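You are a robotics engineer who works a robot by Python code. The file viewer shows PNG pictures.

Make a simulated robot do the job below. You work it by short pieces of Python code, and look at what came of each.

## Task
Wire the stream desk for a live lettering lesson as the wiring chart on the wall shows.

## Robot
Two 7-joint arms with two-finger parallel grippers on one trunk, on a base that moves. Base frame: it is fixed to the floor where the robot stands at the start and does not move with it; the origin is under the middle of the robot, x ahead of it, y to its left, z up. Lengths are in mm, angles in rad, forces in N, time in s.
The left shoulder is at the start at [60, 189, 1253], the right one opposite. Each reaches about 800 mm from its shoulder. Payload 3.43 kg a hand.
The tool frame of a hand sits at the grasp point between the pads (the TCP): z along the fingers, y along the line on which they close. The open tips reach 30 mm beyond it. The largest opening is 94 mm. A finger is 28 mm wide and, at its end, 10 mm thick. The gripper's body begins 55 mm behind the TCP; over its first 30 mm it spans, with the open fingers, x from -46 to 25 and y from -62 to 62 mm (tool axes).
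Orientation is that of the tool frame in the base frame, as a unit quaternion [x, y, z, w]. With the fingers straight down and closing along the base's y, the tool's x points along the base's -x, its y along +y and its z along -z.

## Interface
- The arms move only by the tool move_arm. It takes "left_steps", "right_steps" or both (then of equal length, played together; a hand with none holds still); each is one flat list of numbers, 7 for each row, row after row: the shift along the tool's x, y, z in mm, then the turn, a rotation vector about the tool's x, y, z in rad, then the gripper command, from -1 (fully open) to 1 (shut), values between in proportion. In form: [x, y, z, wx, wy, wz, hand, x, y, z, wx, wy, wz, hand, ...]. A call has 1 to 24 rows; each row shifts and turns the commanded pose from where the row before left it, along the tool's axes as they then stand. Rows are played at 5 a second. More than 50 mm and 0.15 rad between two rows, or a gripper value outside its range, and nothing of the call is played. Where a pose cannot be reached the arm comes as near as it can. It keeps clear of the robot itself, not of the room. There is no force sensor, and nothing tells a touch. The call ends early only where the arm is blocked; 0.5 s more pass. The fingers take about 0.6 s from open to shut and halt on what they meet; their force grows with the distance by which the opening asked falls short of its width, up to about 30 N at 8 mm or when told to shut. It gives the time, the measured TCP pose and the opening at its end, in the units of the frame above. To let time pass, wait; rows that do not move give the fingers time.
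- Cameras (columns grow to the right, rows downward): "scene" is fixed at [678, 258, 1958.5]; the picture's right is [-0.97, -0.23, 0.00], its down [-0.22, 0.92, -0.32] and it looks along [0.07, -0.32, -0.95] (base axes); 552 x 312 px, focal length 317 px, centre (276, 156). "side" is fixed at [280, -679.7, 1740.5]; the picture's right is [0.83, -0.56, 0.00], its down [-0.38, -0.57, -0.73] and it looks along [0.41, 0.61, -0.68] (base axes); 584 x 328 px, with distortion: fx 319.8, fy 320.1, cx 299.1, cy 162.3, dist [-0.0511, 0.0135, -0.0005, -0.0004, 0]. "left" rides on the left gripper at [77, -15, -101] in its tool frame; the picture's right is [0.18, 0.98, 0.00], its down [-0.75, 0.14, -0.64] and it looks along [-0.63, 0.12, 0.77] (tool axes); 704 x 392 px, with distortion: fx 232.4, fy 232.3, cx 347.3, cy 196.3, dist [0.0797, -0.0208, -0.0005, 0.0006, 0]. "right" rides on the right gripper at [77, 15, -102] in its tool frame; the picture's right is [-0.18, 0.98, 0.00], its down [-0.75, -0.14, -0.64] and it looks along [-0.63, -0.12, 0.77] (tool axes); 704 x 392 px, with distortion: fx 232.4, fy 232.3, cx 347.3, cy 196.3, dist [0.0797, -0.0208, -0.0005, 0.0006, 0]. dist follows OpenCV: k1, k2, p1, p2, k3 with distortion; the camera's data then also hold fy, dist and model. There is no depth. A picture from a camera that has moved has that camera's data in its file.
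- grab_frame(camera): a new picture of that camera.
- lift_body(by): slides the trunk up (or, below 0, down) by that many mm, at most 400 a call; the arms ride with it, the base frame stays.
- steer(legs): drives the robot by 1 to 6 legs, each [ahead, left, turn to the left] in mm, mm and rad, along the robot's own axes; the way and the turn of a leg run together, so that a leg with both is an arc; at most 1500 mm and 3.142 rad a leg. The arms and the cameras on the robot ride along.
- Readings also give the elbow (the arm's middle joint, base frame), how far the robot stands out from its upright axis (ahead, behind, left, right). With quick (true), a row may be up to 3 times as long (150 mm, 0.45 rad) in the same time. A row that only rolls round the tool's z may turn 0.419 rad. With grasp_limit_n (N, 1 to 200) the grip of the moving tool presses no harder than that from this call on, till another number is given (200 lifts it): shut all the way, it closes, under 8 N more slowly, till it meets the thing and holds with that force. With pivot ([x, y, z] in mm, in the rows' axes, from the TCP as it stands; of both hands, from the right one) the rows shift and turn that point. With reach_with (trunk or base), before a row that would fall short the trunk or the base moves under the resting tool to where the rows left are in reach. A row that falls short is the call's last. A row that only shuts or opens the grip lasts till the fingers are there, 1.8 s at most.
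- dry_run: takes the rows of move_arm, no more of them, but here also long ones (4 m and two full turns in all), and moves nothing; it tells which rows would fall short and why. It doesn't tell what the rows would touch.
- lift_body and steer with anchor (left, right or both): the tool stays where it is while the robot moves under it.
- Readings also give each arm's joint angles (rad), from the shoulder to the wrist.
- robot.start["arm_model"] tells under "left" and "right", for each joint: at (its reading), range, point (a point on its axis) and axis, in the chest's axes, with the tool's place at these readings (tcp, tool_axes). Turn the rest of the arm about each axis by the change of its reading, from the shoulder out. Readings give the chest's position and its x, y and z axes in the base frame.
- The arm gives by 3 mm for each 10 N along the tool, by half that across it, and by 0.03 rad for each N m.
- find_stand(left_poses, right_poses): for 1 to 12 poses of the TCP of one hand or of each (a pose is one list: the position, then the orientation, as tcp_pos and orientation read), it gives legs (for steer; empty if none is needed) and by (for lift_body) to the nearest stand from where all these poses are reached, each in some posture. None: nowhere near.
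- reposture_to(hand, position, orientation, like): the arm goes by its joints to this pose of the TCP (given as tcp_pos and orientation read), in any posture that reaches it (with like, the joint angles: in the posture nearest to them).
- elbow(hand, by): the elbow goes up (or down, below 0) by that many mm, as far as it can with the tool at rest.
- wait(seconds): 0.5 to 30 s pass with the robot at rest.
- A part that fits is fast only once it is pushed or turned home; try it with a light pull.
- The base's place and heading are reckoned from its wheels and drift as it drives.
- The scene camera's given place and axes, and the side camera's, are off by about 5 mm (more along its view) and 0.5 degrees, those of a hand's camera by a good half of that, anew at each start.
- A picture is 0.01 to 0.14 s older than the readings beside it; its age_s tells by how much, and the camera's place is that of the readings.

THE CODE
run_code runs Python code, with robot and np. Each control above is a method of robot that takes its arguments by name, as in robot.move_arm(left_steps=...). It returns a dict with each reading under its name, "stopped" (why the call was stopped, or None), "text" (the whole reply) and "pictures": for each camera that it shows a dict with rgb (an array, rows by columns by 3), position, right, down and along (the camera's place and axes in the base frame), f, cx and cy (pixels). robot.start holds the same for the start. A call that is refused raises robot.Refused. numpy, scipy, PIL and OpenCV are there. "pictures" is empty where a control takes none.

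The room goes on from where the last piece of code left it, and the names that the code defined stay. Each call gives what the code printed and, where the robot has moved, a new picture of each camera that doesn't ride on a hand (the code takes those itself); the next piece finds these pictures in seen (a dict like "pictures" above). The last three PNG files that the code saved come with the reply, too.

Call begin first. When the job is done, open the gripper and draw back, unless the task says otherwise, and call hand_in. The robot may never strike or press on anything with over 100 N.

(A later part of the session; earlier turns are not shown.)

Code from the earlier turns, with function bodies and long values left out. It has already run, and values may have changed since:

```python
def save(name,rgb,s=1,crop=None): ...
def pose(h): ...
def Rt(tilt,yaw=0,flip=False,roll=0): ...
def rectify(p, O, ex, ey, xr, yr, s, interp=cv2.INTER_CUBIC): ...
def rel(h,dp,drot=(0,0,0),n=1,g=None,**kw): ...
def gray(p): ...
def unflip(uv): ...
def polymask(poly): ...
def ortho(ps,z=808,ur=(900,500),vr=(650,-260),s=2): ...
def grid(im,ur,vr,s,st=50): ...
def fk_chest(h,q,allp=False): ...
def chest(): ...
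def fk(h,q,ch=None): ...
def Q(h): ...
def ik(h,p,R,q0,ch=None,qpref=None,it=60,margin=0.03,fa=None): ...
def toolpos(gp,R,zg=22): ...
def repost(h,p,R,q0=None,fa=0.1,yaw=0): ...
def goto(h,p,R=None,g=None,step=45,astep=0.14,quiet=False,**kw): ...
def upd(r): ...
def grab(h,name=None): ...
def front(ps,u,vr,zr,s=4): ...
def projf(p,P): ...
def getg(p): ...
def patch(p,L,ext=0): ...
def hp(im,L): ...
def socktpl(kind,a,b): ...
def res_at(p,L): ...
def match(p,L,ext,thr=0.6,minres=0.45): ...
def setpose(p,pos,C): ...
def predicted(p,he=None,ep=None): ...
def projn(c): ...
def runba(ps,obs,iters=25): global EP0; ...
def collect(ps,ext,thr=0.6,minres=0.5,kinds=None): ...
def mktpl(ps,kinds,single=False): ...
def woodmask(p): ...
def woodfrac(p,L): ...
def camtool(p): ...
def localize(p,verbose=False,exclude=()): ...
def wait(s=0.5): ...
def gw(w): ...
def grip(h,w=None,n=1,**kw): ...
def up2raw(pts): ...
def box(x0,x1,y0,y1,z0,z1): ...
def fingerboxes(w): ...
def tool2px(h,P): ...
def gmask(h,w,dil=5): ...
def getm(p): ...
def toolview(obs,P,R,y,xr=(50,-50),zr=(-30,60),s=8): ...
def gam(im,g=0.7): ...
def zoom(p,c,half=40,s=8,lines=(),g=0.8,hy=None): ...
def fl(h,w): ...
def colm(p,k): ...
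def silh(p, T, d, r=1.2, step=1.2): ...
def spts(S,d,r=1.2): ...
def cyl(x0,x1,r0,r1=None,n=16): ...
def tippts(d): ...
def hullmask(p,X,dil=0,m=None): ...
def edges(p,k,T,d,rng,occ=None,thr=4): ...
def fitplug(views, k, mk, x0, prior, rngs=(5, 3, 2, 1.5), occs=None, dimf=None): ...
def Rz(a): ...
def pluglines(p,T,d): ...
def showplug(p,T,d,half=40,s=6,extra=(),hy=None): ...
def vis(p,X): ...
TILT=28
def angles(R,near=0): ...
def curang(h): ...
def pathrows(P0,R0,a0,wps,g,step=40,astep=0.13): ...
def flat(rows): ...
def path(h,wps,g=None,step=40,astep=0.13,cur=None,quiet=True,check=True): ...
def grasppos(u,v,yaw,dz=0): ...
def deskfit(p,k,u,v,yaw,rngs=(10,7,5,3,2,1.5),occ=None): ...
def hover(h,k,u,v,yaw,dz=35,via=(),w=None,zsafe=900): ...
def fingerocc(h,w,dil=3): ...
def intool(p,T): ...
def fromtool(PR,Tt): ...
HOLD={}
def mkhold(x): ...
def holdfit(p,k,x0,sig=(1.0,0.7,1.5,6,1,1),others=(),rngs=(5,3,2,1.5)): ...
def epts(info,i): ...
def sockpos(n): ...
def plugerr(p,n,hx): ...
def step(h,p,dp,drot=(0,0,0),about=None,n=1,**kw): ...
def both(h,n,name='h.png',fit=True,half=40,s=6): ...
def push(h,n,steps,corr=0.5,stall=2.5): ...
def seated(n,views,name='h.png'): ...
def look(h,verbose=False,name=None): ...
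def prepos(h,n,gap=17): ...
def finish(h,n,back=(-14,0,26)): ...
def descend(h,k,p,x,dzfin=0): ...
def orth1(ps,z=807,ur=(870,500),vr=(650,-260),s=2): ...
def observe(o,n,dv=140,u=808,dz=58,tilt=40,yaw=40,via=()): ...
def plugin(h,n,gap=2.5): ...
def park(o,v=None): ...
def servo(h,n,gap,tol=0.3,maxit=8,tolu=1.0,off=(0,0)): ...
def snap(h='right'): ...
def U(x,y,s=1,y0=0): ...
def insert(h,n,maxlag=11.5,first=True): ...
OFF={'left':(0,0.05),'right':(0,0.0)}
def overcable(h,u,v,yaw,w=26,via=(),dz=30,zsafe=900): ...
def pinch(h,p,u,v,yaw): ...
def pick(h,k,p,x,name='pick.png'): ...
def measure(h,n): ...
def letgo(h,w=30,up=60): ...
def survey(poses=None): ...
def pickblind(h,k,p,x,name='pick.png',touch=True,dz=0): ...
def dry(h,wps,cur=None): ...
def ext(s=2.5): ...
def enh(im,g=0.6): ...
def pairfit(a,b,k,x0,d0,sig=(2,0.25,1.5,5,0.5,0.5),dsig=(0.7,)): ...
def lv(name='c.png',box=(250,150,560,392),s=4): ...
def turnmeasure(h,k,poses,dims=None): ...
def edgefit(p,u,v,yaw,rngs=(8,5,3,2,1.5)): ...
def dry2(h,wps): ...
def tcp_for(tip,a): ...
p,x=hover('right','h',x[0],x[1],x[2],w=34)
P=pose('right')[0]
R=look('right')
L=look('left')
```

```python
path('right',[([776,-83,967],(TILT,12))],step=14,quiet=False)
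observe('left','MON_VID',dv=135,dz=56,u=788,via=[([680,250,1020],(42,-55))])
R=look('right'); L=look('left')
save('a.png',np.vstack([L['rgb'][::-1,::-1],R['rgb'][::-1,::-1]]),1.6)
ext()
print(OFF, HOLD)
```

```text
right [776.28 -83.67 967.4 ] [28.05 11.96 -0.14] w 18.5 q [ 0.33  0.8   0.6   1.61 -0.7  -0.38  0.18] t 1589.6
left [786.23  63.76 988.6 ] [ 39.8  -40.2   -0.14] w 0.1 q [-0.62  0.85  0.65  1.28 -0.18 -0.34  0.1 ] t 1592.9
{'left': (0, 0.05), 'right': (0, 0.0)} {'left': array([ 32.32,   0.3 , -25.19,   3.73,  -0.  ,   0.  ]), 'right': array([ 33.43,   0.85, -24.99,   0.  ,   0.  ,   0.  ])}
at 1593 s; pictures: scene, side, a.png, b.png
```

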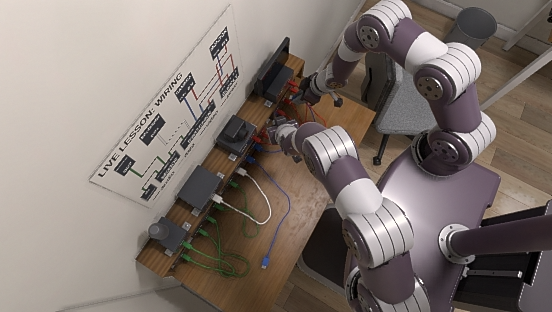

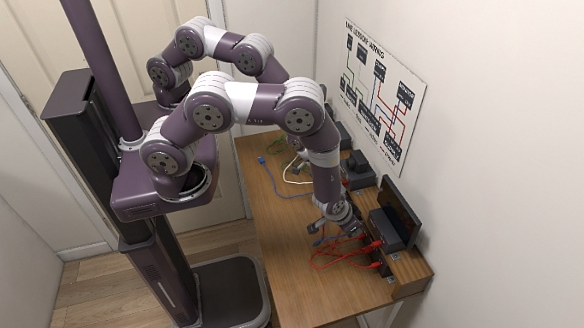

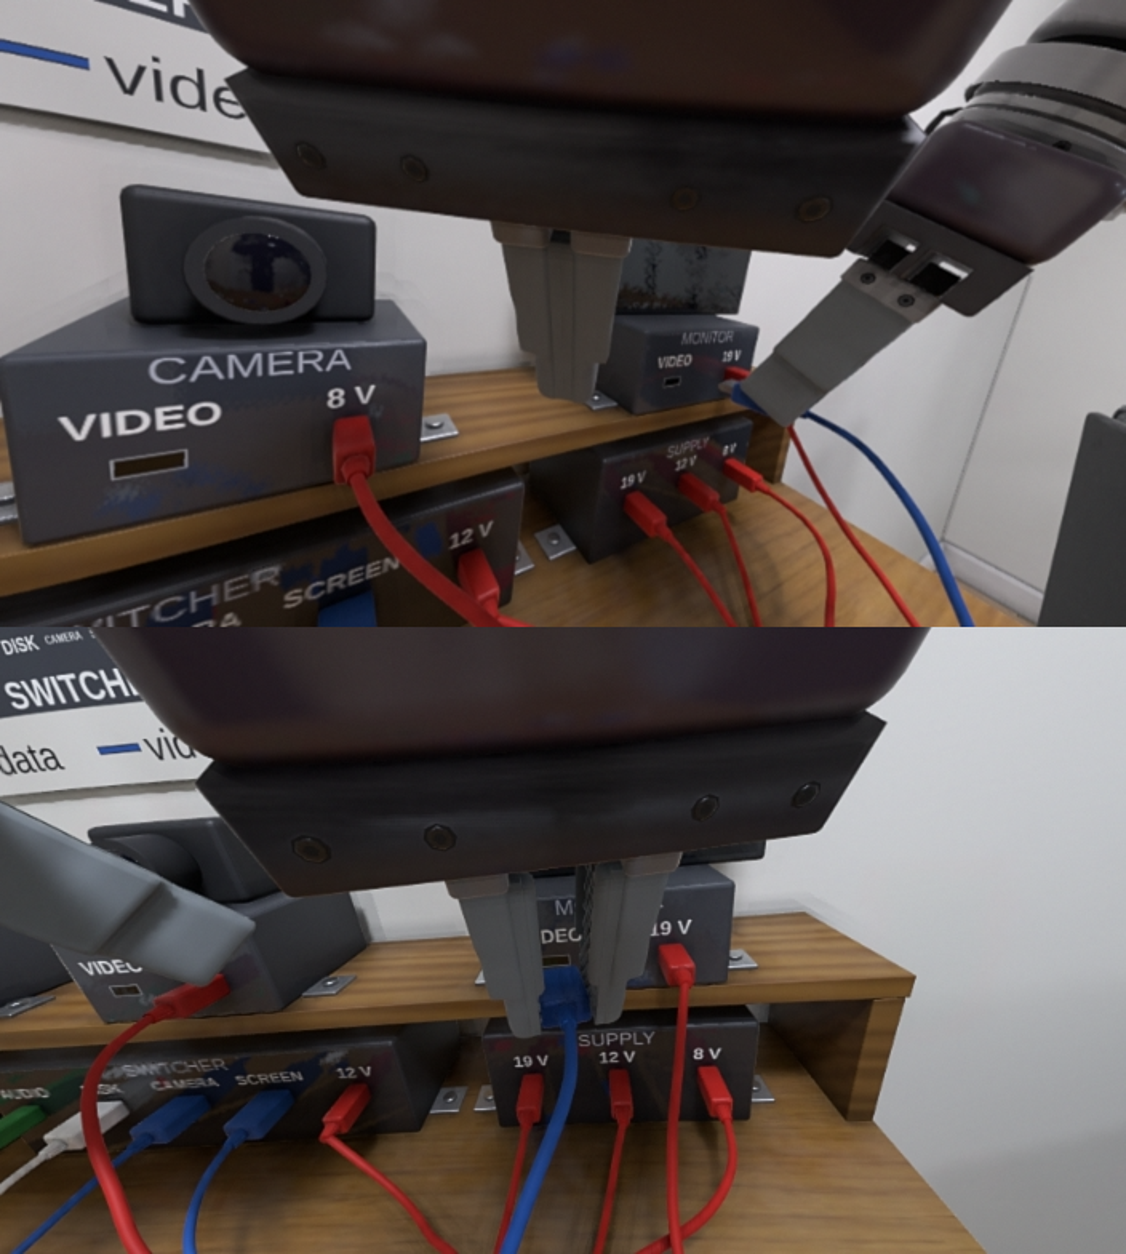

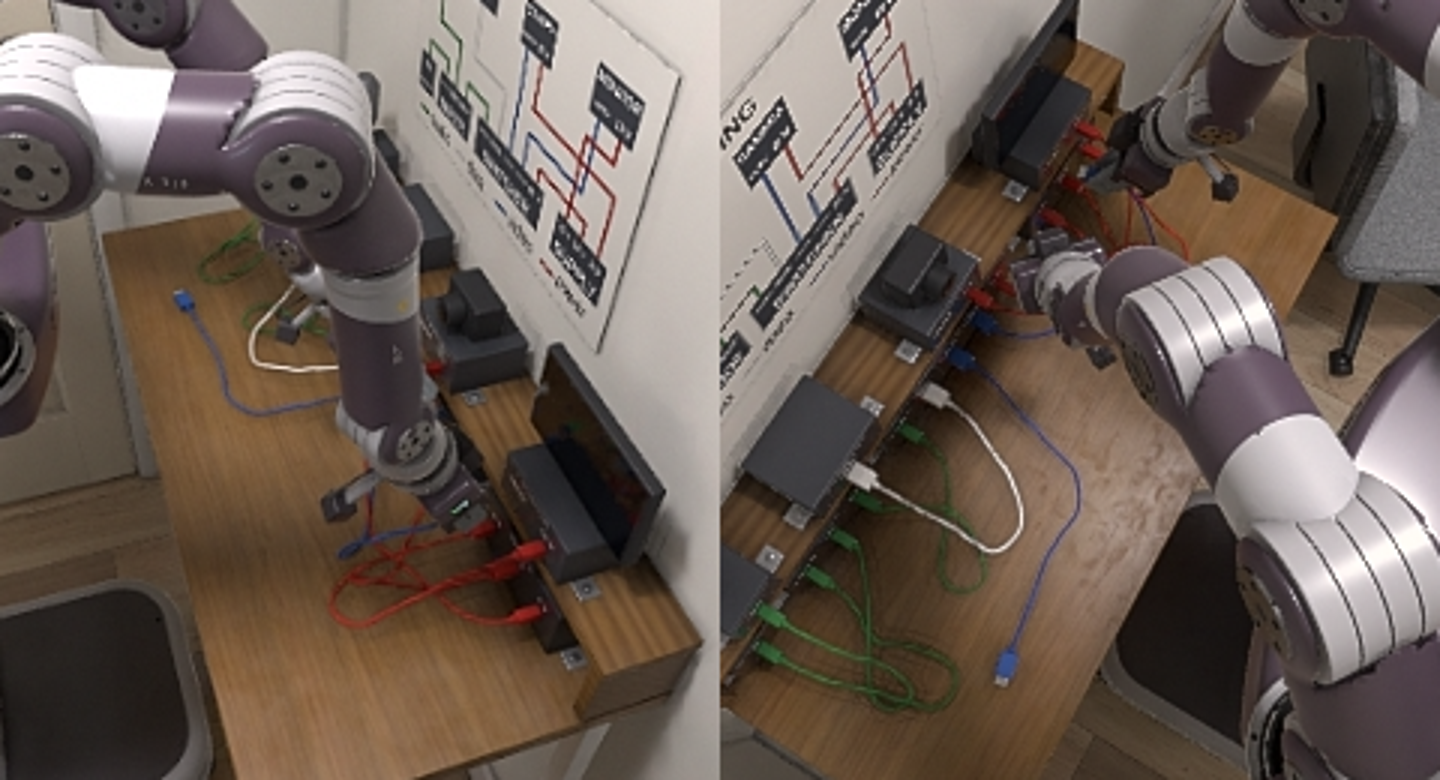

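```python
X=turnmeasure('right','h',[([780,-83,962],14),([775,-89,974],26),([782,-70,980],22)])
print(X)
```

```text
loc 9 12 [0.13 0.15 0.17] [0.11 0.1  0.1 ]
[ 33.29   0.98 -25.37   1.25   0.01  -0.24  11.35] [27, 29] 0.16 [0.18 0.15 0.13 0.52 0.47 0.42 0.09]
loc 8 12 [0.32 0.18 0.24] [0.11 0.1  0.1 ]
[ 33.34   0.84 -25.43   0.95  -0.13  -0.18  11.36] [28, 38] 0.17 [0.13 0.17 0.11 0.48 0.45 0.39 0.09]
loc 11 12 [0.26 0.17 0.2 ] [0.11 0.1  0.1 ]
[ 33.45   0.91 -25.48   1.2   -0.03  -0.11  11.35] [28, 37] 0.14 [0.15 0.18 0.11 0.44 0.45 0.39 0.09]
[[ 33.29   0.98 -25.37   1.25   0.01  -0.24  11.35]
 [ 33.34   0.84 -25.43   0.95  -0.13  -0.18  11.36]
 [ 33.45   0.91 -25.48   1.2   -0.03  -0.11  11.35]]
at 1598 s; pictures: scene, side, z.png
```

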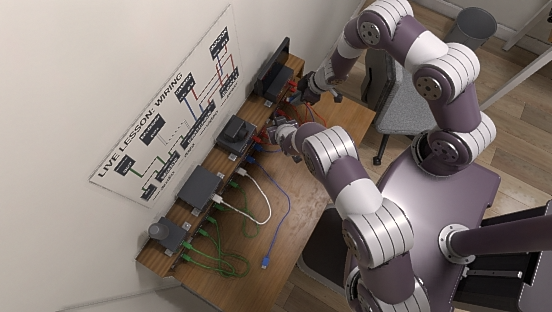

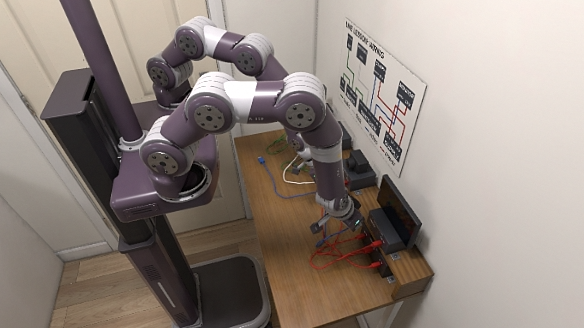

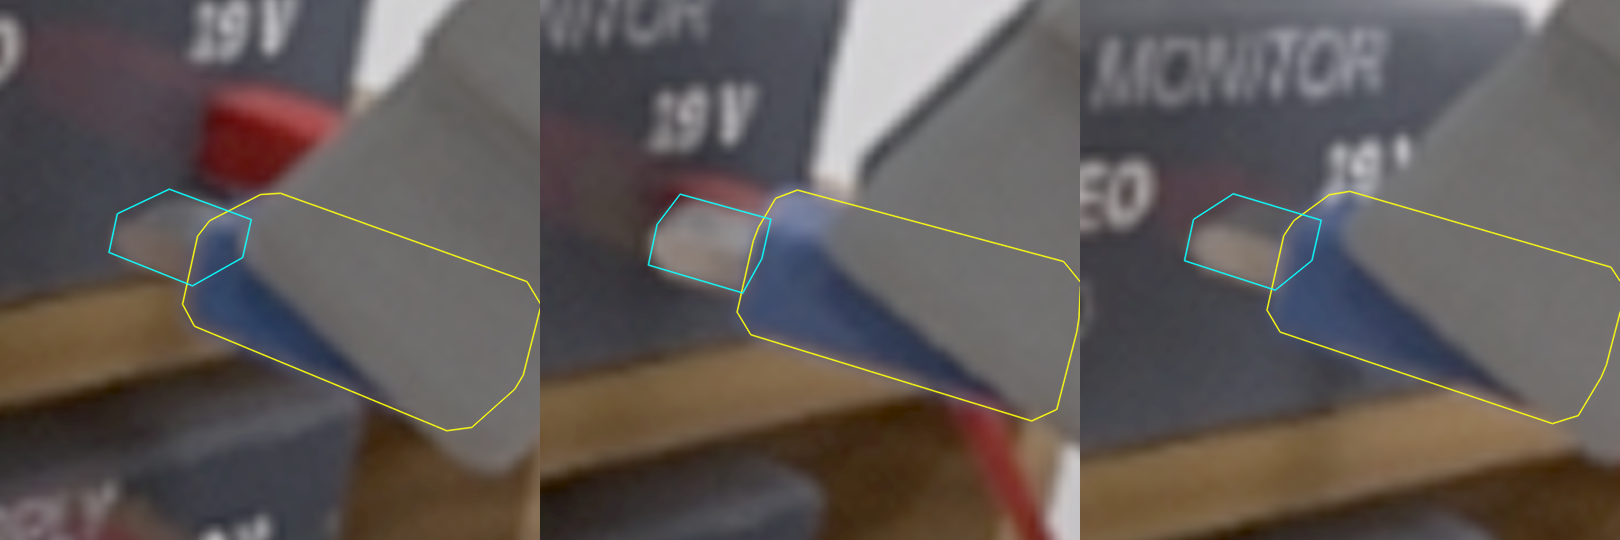

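```python
HOLD['right']=np.array([33.36,0.85,-25.42,1.1,0,0])
path('right',[(prepos('right','MON_VID'),(TILT,0))],step=10); wait()
ok=plugin('right','MON_VID')
```

```text
servo 2 [-2.59  0.13 -0.05] rot [0.16 0.05 0.1 ] loc 7 sd [0.27 0.18 0.28]
 push lag 1.0 tip [-1.09  0.55 -0.25] rot [0.18 0.07 0.13] loc 7 w 18.5
 push lag 1.5 tip [0.94 0.75 0.18] rot [0.17 0.19 0.15] loc 7 w 18.5
 push lag 2.2 tip [2.72 0.56 0.11] rot [0.14 0.52 0.1 ] loc 7 w 18.5
 push lag 3.5 tip [3.88 0.36 0.13] rot [ 0.11  0.61 -0.04] loc 7 w 18.5
 push lag 5.2 tip [4.72 0.32 0.09] rot [0.15 0.73 0.01] loc 7 w 18.5
 push lag 3.8 tip [8.61 0.21 0.02] rot [0.19 0.6  0.09] loc 7 w 18.5
 push lag 4.9 tip [9.01 0.21 0.02] rot [0.19 0.69 0.12] loc 7 w 18.5
 push lag 6.5 tip [8.94 0.19 0.06] rot [0.16 0.78 0.06] loc 7 w 18.5
 push lag 7.8 tip [ 9.16  0.18 -0.04] rot [0.16 1.04 0.13] loc 7 w 18.5
home True
pull [9.08 0.2  0.1 ] [0.19 0.13 0.18] moved -0.08
open (array([11.34, -0.4 , -0.29]), array([0.27, 0.33, 0.21]))
MON_VID shoulder offset [-0.6   0.21  0.33] rot [-0.54  0.33  0.29] [76, 55] 0.18 [0.16 0.1  0.12]
at 1616 s; pictures: scene, side, h.png
```

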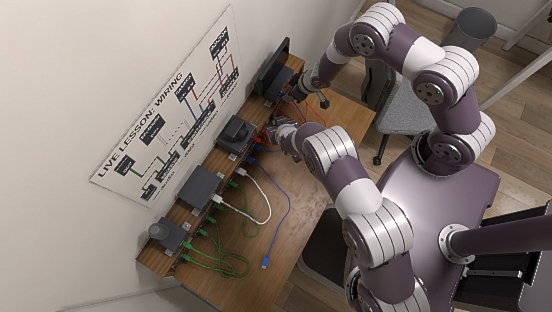

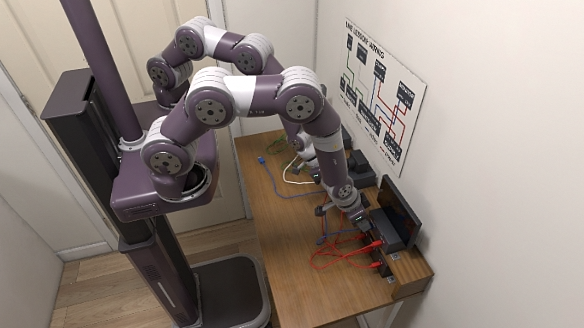

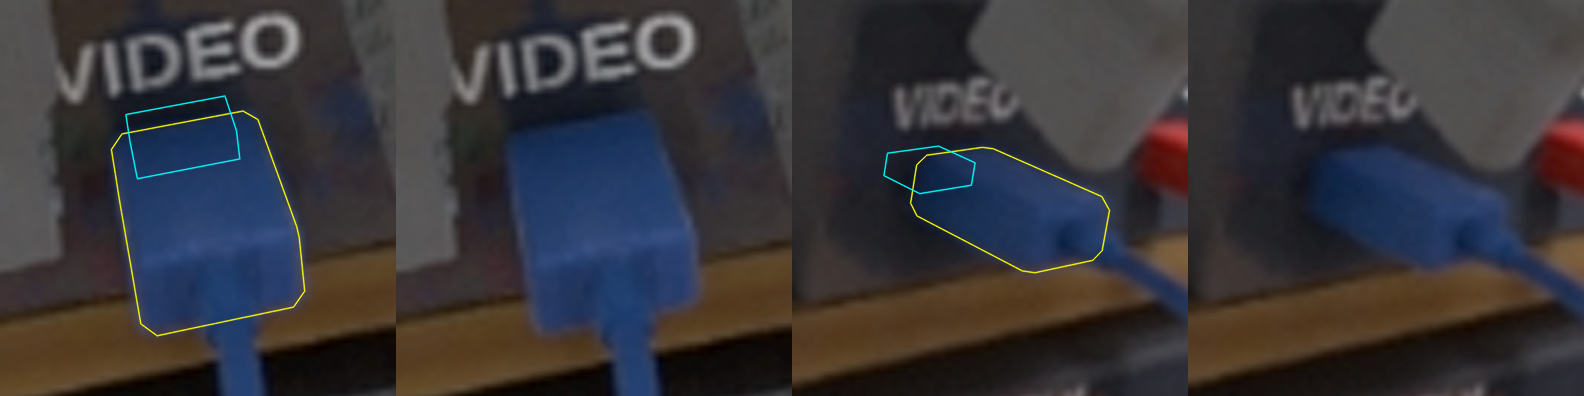

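```python
P=pose('right')[0]
path('right',[(P+[-30,0,35],(TILT,0)),([700,-60,1030],(TILT,10))],step=20)
path('left',[([740,100,1030],(40,-38)),([715,330,1030],(40,-15)),([700,600,1040],(35,-15))],step=35,quiet=False)
print(dry('right',[([660,150,1000],(TILT,55)),([615,370,950],(TILT,95)),(grasppos(597,480,100,35),(TILT,100)),(grasppos(597,480,100,0),(TILT,100))]))
wait(); L=look('left'); save('a.png',L['rgb'][::-1,::-1],1.6); ext()
```

```text
left [ 701.58  601.29 1036.5 ] [ 35.07 -14.79   0.09] w 0.1 q [ 0.8   0.65  0.56  1.75 -1.32 -0.55  0.31] t 1622.7
ok
at 1623 s; pictures: scene, side, a.png, b.png
```

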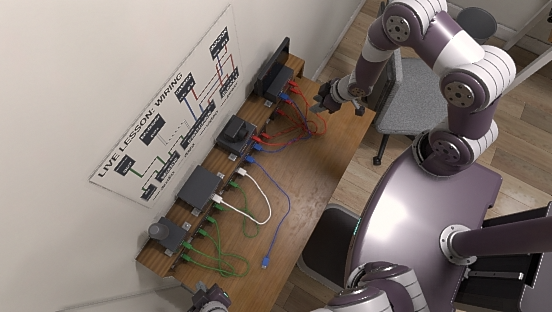

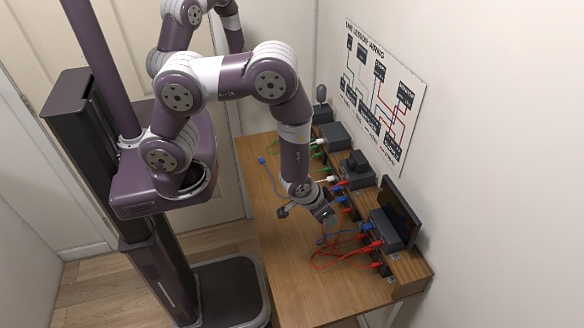

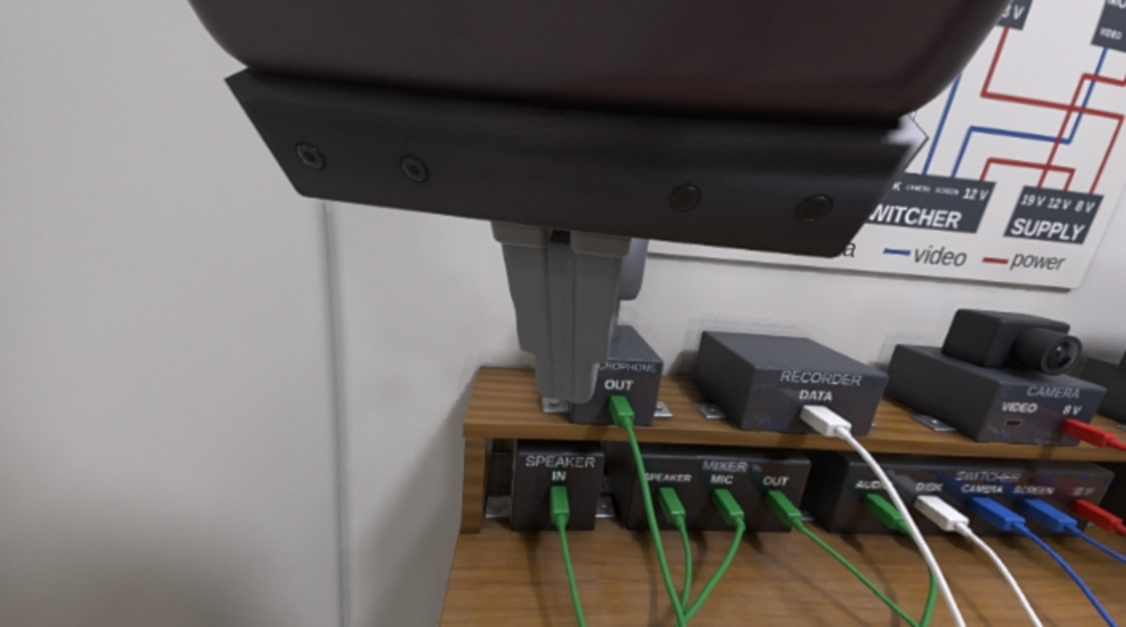

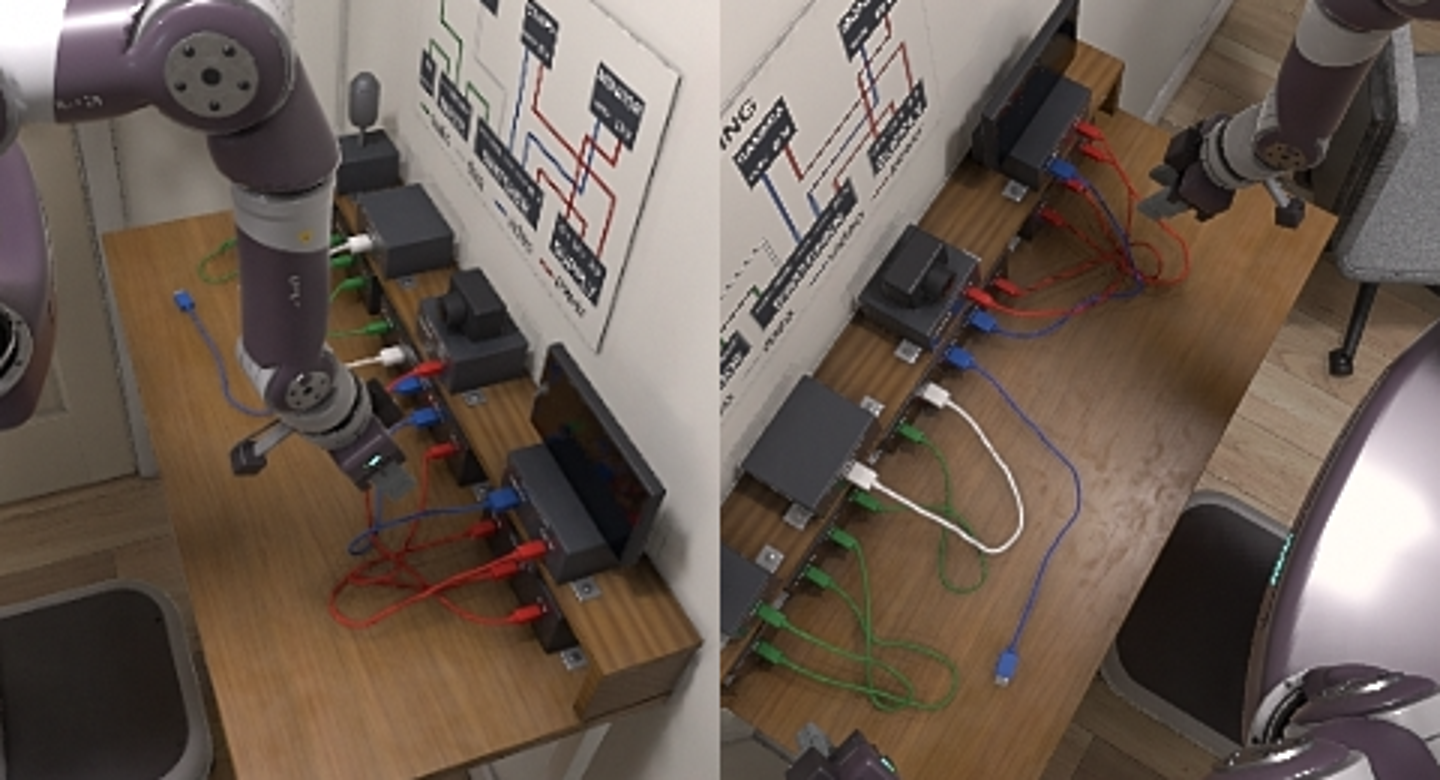

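```python
path('right',[([660,150,1000],(TILT,55)),([615,370,950],(TILT,95)),(grasppos(597,480,100,65),(TILT,100))],g=gw(36),step=35,quiet=False); wait()
R=look('right'); print(R['loc'])
save('a.png',R['rgb'][::-1,::-1],1.6)
save('c.png',orth1([R],z=812,ur=(700,500),vr=(580,330),s=3))
```

```text
right [597.27 451.46 895.2 ] [ 27.55 100.11  -0.13] w 35.7 q [-0.92  1.36  0.15  1.31 -1.51 -0.35  0.74] t 1627.8
3
at 1628 s; pictures: scene, side, a.png, c.png
```

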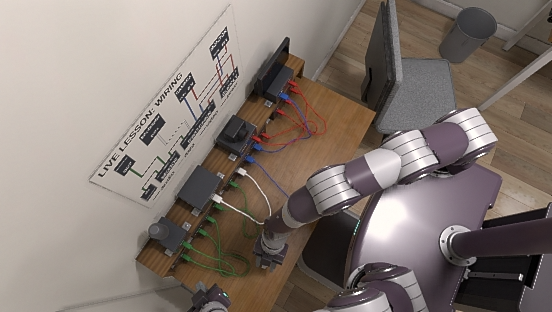

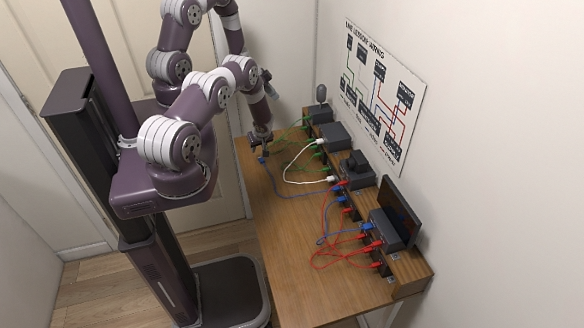

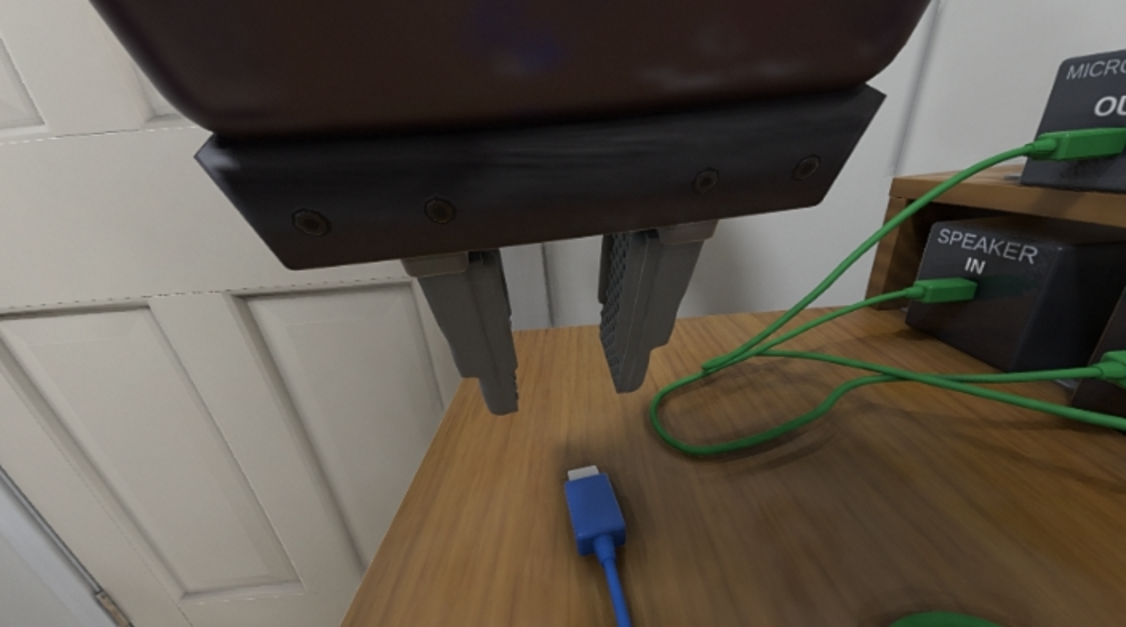

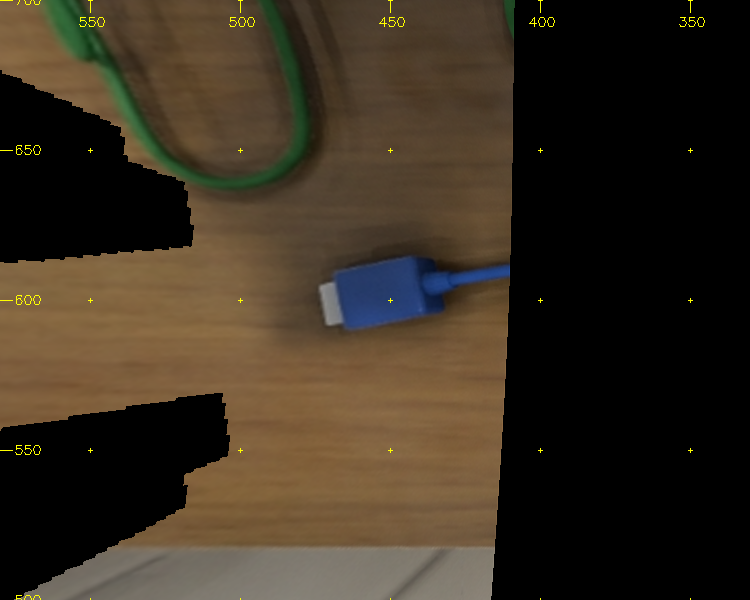

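```python
x,T,info=deskfit(R,'h',600,465,100)
p,x=hover('right','h',x[0],x[1],x[2],w=36,zsafe=880); print(p['loc'])
```

```text
desk fit [599.92 465.96 101.47 808.56] [99] 0.13 [0.07 0.13 0.26 0.14]
right [607.04 433.96 869.8 ] [ 28.18 101.61   0.2 ] w 35.7 q [-0.87  1.42  0.16  1.26 -1.52 -0.38  0.68] t 1629.2
desk fit [599.31 465.98 101.95 808.69] [81] 0.1 [0.09 0.19 0.29 0.14]
3
at 1630 s; pictures: scene, side, h.png
```

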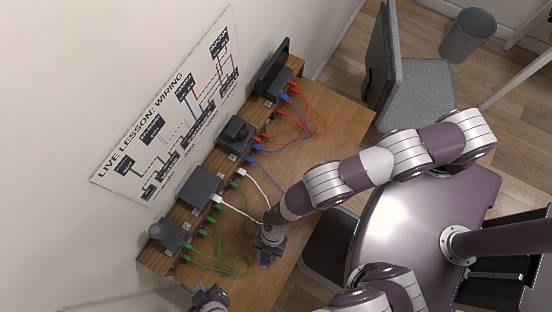

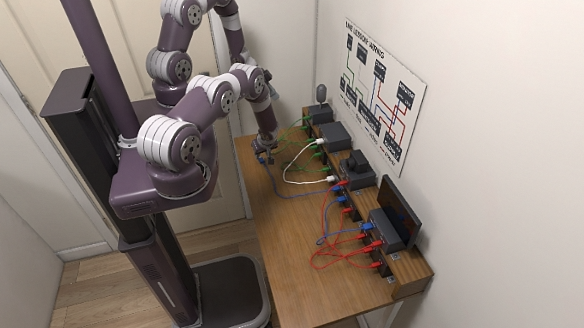

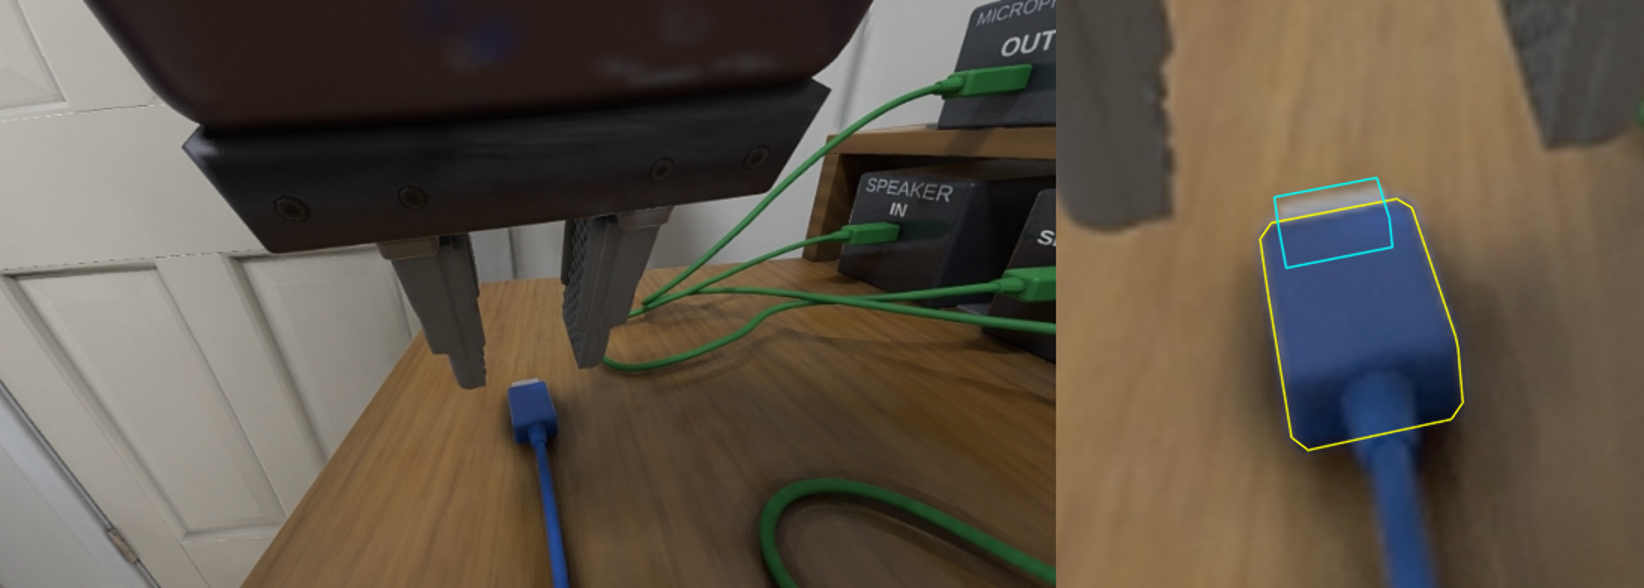

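```python
pick('right','h',p,x)
```

```text
desk fit [599.24 465.2  101.19 808.6 ] [85] 0.18 [0.1  0.23 0.29 0.13]
to go (along, left, up) [-1.5   0.18 -5.34]
reading vs touch -0.3
desk fit [599.31 465.87 100.96 808.6 ] [82] 0.18 [0.1  0.27 0.31 0.14]
left over [-0.68  0.03  1.  ] yaw -0.6
closed 18.8 hold [ 31.24   0.85 -25.09   0.     0.     0.  ]
at 1634 s; pictures: scene, side, pick.png
```

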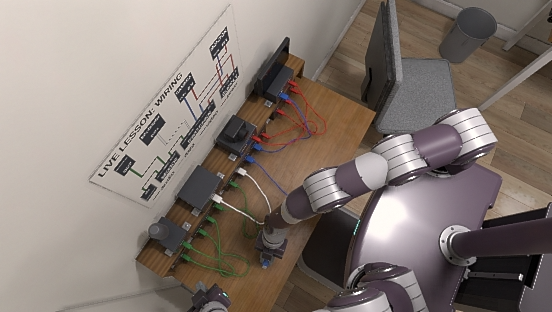

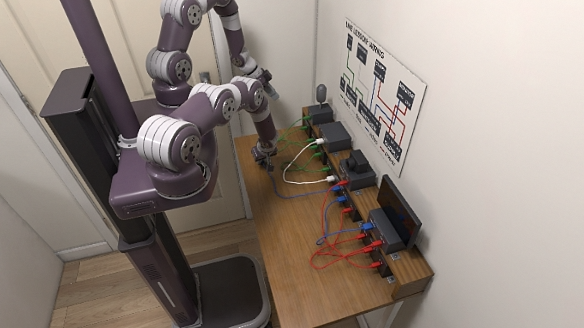

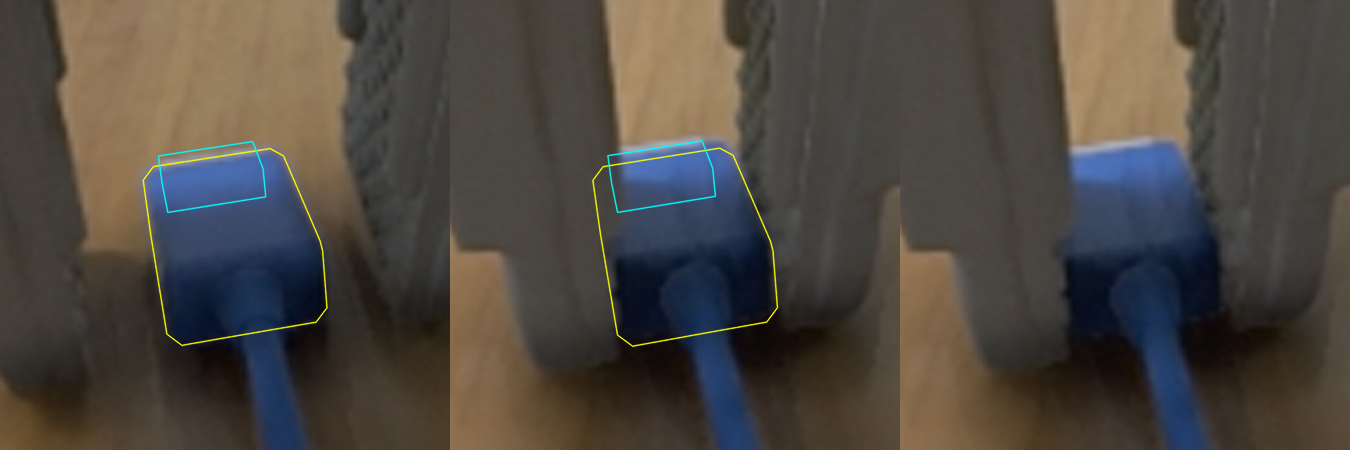

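```python
P=pose('right')[0]
path('right',[(P+[0,-15,55],(TILT,100)),([605,320,945],(TILT,80)),([635,220,970],(TILT,48)),([700,175,980],(TILT,20))],step=18,quiet=False); wait()
R=look('right'); L=look('left')
save('a.png',np.vstack([L['rgb'][::-1,::-1],R['rgb'][::-1,::-1]]),1.6)
ext()
```

```text
right [699.85 173.01 980.  ] [27.91 19.97  0.23] w 18.7 q [-0.47  0.61  0.81  1.71  0.12 -0.49  0.01] t 1639.0
at 1640 s; pictures: scene, side, a.png, b.png
```

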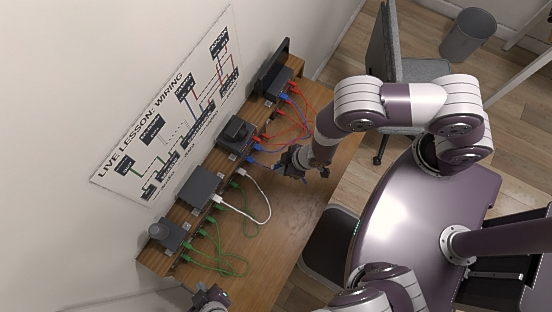

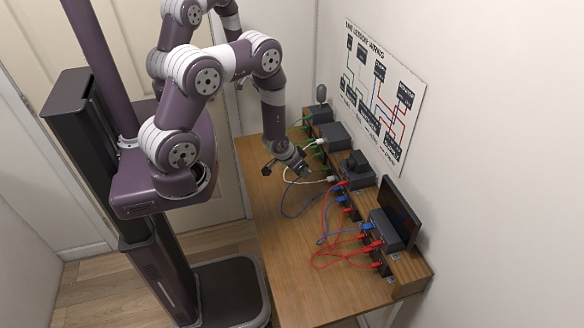

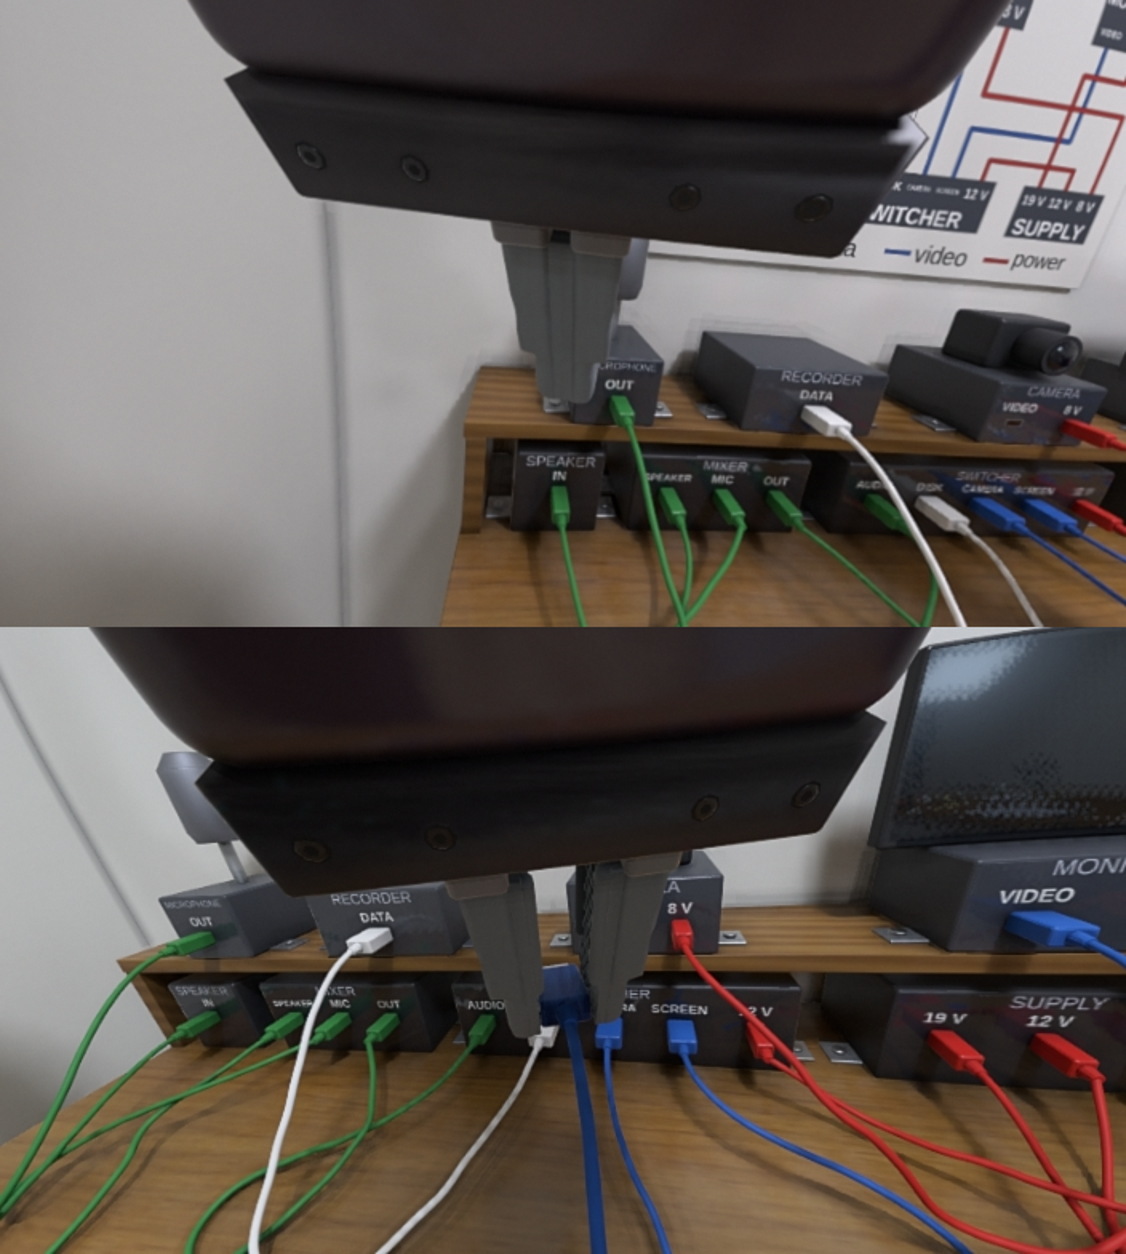

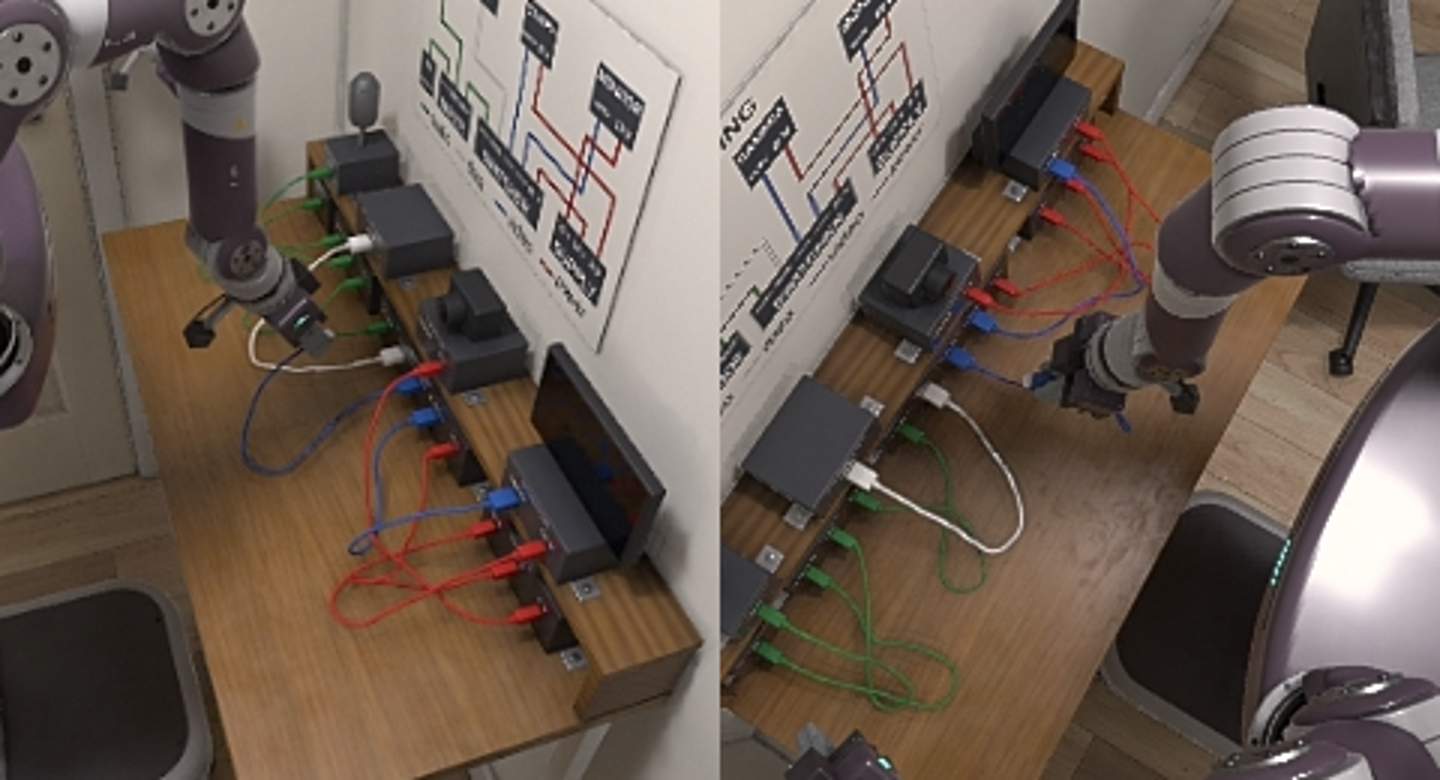

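```python
path('right',[([776,168,969],(TILT,12))],step=14,quiet=False)
observe('left','CAM_VID',dv=135,dz=56,u=792,via=[([700,450,1035],(38,-30))])
X=turnmeasure('right','h',[([780,167,966],14),([775,161,976],26),([782,178,978],22)])
print(X)
R=look('right'); L=look('left')
save('a.png',np.vstack([L['rgb'][::-1,::-1],R['rgb'][::-1,::-1]]),1.6)
```

```text
right [775.65 168.36 967.  ] [27.67 11.96  0.32] w 18.7 q [-0.39  0.79  0.67  1.5   0.28 -0.3  -0.1 ] t 1641.1
left [786.78 310.6  985.2 ] [ 40.   -40.06  -0.07] w 0.1 q [ 0.02  0.75  0.73  1.55 -0.83 -0.62  0.13] t 1644.3
loc 12 13 [0.23 0.07 0.28] [0.15 0.09 0.11]
[ 32.62   1.01 -24.23   2.18   0.09  -0.26  11.34] [29, 28] 0.13 [0.18 0.18 0.12 0.5  0.47 0.41 0.09]
loc 5 13 [0.31 0.28 0.33] [0.14 0.09 0.11]
[ 32.56   1.03 -24.3    2.25  -0.1   -0.12  11.31] [28, 37] 0.16 [0.12 0.16 0.12 0.53 0.44 0.4  0.1 ]
loc 13 13 [0.16 0.09 0.13] [0.14 0.09 0.11]
[ 32.49   1.03 -24.28   2.02  -0.08   0.06  11.32] [28, 36] 0.15 [0.13 0.15 0.12 0.49 0.46 0.4  0.09]
[[ 32.62   1.01 -24.23   2.18   0.09  -0.26  11.34]
 [ 32.56   1.03 -24.3    2.25  -0.1   -0.12  11.31]
 [ 32.49   1.03 -24.28   2.02  -0.08   0.06  11.32]]
at 1649 s; pictures: scene, side, z.png, a.png
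```

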